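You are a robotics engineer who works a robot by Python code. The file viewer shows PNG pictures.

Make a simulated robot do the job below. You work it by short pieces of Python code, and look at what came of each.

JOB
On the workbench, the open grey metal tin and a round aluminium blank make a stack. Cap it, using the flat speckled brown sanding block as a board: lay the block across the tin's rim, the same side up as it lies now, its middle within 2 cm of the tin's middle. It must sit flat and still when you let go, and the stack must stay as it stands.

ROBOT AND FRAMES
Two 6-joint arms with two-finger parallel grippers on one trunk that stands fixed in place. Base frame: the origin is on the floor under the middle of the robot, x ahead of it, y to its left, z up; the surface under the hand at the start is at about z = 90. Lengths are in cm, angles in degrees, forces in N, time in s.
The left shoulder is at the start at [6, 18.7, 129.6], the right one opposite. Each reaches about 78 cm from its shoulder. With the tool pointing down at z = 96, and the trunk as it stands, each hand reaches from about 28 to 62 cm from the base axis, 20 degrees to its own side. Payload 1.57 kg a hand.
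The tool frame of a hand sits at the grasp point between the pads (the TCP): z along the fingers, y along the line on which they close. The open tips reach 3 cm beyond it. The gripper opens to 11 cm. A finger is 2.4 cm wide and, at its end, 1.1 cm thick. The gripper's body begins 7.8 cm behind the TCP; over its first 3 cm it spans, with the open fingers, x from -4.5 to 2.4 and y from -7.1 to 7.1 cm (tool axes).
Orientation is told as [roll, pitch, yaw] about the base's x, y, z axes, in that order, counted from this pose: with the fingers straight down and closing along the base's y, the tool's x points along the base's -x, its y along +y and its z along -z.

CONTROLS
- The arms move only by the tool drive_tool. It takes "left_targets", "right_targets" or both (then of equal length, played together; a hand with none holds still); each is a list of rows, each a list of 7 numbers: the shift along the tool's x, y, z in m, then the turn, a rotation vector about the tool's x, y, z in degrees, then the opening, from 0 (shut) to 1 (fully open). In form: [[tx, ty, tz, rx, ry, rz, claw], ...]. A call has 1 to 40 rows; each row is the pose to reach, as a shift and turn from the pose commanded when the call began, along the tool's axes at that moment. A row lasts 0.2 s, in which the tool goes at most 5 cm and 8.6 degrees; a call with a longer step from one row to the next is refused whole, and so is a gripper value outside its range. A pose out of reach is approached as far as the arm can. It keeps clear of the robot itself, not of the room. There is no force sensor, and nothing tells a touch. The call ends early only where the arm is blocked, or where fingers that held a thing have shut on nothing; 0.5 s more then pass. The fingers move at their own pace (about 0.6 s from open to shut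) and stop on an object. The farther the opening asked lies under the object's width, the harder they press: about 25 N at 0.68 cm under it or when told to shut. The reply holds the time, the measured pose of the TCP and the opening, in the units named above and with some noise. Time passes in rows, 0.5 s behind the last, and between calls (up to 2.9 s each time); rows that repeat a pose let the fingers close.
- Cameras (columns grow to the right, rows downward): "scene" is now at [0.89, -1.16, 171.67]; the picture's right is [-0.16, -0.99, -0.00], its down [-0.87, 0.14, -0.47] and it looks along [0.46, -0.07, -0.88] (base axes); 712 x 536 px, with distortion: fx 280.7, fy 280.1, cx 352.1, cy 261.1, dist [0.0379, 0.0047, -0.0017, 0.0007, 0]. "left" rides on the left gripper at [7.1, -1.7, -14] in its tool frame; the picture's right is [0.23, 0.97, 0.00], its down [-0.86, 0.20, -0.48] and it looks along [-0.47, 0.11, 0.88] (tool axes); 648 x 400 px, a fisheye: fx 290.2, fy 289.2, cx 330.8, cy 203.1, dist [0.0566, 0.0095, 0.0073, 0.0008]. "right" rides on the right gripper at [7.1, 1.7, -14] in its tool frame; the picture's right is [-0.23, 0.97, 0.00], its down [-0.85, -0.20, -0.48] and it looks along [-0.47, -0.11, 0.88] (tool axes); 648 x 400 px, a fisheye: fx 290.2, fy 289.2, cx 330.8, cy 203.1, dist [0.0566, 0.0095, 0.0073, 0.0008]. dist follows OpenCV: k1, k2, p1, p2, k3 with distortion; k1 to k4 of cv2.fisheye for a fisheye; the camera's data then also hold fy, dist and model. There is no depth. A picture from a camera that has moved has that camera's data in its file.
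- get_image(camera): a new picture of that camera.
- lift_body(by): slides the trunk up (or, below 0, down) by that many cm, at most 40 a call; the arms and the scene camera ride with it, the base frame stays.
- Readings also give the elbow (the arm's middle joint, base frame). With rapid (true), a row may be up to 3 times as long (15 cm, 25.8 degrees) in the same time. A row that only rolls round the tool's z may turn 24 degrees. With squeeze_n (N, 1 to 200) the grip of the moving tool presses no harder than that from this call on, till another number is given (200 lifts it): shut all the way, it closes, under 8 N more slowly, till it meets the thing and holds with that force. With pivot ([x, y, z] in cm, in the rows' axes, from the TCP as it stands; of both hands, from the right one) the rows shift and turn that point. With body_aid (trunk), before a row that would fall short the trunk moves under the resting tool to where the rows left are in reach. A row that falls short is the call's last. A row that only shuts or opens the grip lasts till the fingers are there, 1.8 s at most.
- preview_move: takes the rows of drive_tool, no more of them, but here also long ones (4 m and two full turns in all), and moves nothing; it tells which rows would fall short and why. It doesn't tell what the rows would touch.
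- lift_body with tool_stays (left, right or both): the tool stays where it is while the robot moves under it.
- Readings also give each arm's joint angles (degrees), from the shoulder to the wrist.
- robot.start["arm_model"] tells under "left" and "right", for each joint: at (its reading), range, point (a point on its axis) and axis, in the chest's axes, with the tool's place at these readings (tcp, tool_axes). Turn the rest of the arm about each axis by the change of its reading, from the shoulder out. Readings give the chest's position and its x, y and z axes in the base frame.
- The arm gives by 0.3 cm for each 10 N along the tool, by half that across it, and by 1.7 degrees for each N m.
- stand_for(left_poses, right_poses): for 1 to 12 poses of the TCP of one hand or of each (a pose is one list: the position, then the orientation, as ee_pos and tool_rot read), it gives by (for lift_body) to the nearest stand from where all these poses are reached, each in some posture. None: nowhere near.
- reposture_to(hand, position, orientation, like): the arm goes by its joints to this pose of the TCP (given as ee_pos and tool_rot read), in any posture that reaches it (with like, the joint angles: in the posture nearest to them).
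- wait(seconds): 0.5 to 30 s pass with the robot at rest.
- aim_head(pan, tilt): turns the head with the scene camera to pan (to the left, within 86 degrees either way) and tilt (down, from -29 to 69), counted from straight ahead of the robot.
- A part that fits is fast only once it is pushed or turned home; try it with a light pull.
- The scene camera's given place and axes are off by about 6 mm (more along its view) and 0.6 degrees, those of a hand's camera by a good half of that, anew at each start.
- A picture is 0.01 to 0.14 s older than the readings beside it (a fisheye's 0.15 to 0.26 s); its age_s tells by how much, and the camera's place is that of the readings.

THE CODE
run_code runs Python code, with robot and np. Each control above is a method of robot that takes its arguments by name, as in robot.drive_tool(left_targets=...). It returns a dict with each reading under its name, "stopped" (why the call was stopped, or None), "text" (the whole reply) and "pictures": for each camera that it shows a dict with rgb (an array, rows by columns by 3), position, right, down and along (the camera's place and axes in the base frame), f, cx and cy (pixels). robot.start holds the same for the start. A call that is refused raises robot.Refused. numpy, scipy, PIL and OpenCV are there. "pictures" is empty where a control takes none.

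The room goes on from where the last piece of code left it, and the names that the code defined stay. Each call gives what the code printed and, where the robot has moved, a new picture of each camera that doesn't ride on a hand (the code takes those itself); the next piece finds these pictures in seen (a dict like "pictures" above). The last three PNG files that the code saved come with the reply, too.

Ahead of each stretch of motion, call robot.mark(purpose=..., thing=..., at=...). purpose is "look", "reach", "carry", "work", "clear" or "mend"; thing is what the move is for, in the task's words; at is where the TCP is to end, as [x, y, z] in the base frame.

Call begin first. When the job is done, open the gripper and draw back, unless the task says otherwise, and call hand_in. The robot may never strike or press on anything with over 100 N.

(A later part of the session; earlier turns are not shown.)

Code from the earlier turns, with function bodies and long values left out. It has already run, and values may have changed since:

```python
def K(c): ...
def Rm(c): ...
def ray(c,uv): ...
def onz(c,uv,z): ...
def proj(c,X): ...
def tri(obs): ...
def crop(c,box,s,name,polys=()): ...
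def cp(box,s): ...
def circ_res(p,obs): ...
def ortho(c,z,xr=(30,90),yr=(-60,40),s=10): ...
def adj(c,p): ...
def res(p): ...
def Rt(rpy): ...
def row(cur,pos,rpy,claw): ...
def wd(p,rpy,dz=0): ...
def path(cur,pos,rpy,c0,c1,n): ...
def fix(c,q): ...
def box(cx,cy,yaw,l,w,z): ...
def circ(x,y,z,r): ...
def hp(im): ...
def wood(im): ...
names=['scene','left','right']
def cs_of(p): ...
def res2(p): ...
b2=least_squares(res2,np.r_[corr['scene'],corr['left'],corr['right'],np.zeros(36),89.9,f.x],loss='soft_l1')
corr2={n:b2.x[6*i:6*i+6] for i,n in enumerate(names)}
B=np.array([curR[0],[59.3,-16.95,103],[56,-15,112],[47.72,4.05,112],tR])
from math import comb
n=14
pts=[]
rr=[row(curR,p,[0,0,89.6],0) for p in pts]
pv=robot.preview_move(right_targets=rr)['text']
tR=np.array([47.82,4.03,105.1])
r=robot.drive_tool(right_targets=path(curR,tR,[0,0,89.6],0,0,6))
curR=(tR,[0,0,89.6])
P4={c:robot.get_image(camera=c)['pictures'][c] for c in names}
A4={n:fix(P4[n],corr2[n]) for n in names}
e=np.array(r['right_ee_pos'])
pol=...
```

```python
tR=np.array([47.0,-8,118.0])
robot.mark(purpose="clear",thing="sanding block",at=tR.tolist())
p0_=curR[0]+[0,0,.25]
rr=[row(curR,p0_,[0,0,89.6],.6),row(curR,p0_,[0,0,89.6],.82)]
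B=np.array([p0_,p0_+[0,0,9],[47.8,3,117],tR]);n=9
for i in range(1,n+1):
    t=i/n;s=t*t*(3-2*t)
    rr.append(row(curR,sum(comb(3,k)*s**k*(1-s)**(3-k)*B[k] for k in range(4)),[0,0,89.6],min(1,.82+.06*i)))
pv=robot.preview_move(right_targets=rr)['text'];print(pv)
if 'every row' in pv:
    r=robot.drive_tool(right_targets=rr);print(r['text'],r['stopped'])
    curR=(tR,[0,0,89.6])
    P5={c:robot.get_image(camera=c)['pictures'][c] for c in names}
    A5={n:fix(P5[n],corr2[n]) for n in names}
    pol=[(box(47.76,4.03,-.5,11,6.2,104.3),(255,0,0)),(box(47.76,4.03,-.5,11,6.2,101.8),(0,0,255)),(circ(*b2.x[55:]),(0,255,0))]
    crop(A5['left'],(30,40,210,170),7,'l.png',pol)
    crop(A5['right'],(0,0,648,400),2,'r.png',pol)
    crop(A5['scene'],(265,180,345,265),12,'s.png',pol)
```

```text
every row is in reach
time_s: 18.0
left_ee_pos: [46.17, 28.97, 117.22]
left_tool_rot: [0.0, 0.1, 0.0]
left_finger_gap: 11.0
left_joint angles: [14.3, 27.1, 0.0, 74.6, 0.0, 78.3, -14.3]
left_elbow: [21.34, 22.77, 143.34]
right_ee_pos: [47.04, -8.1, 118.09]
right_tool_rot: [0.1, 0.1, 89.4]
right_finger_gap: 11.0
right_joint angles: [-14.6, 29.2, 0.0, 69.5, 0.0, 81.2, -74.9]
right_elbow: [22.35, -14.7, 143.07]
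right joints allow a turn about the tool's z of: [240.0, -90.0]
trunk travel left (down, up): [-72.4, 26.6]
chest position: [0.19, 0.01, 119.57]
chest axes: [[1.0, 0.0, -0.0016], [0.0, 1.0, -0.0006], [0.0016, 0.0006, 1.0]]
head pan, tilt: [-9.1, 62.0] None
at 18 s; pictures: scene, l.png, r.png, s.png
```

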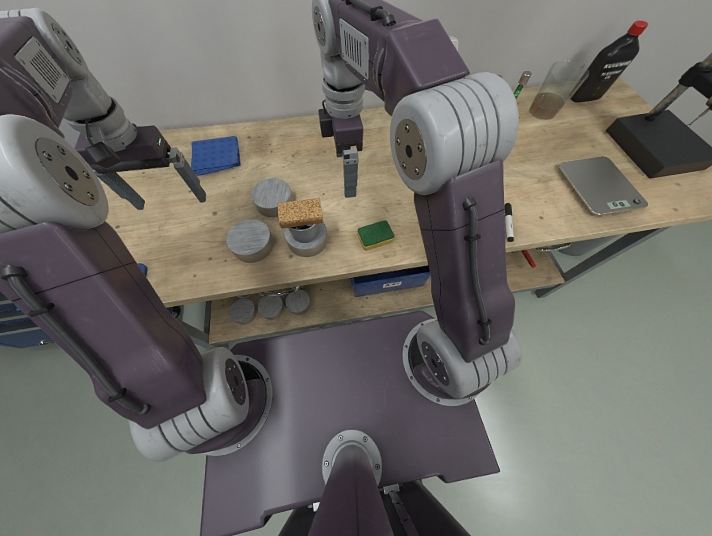

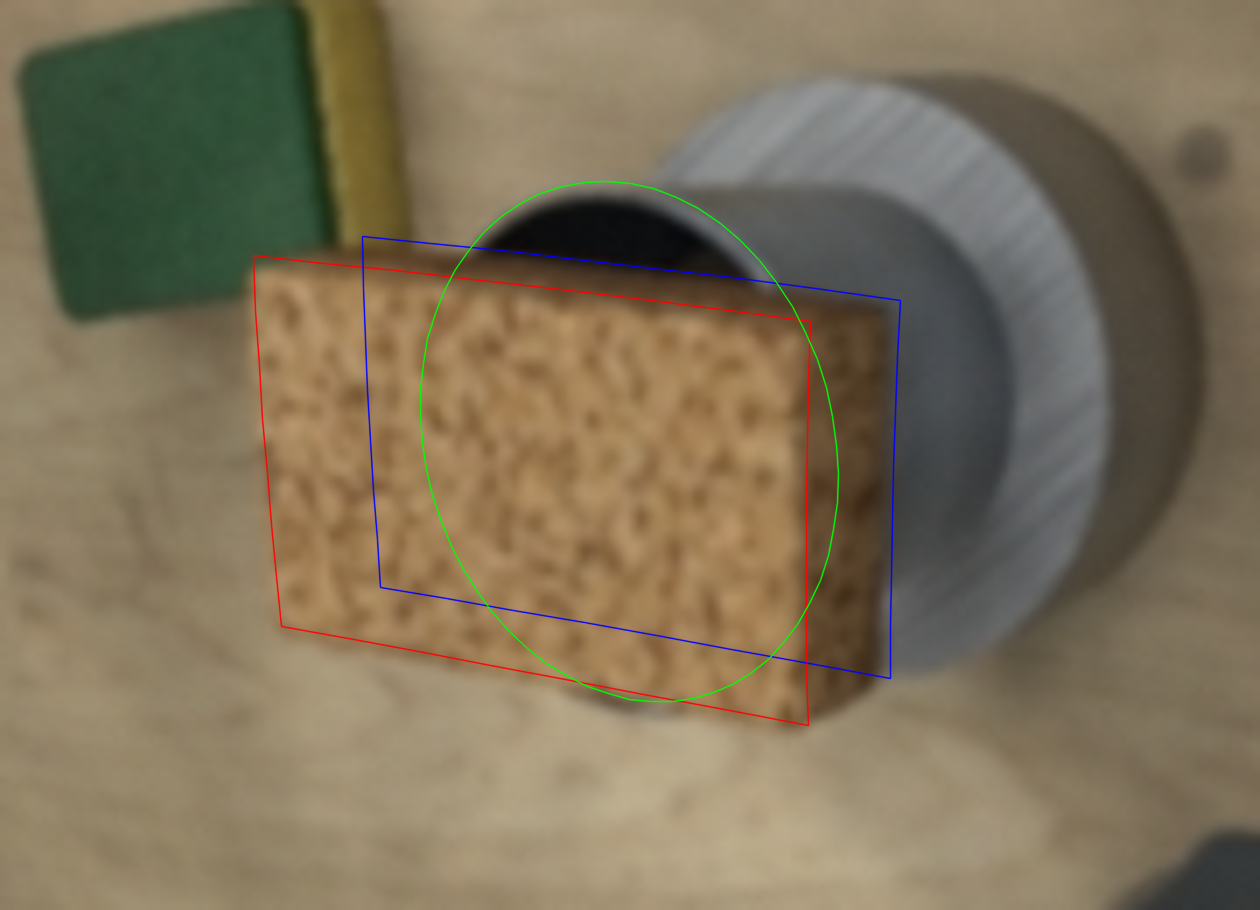

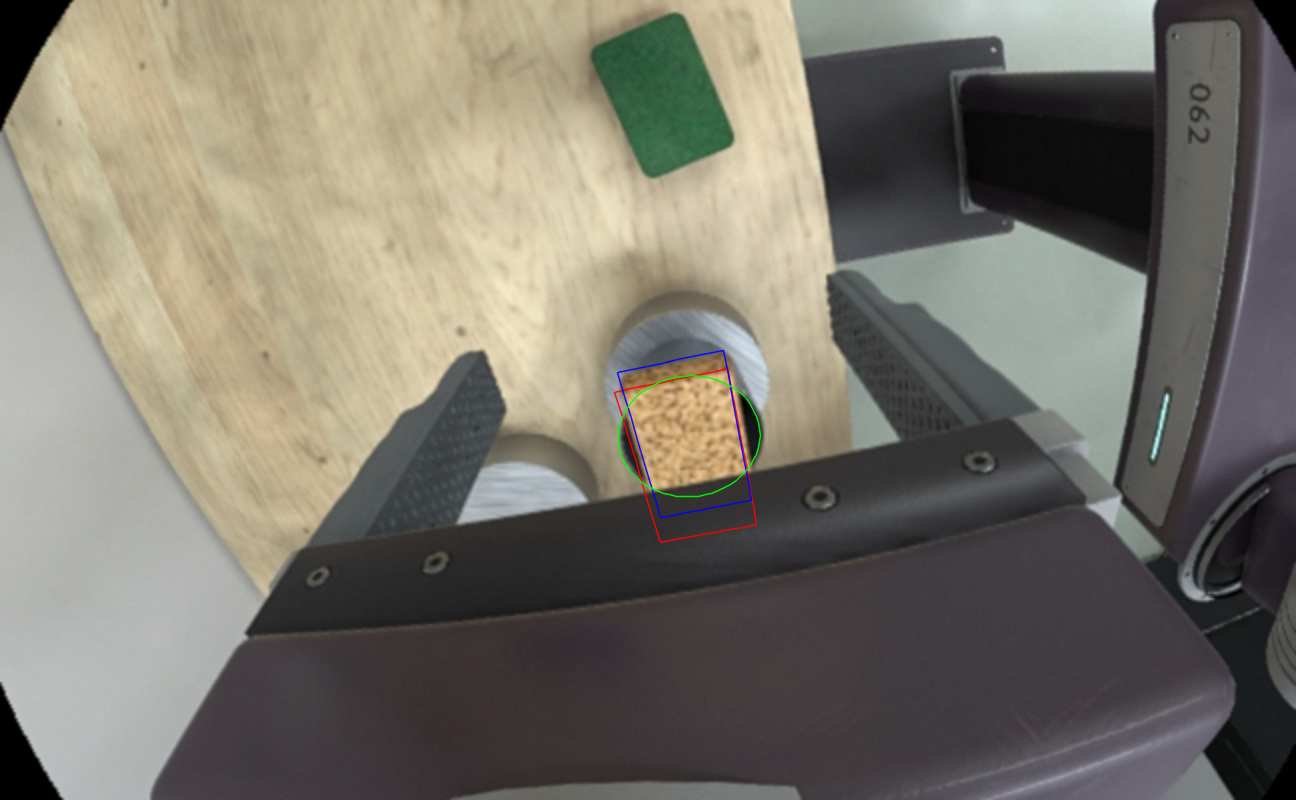

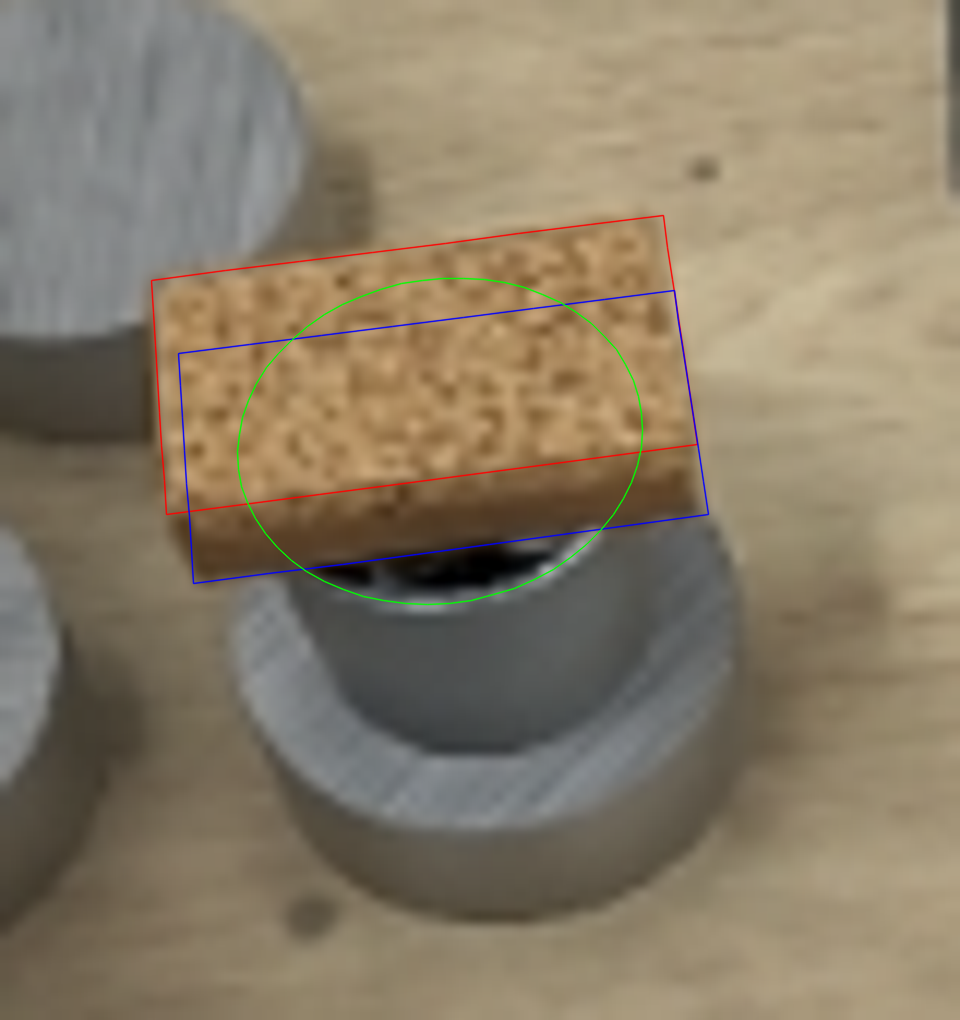

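Request:
hand_in()

```text
Handed in.
```

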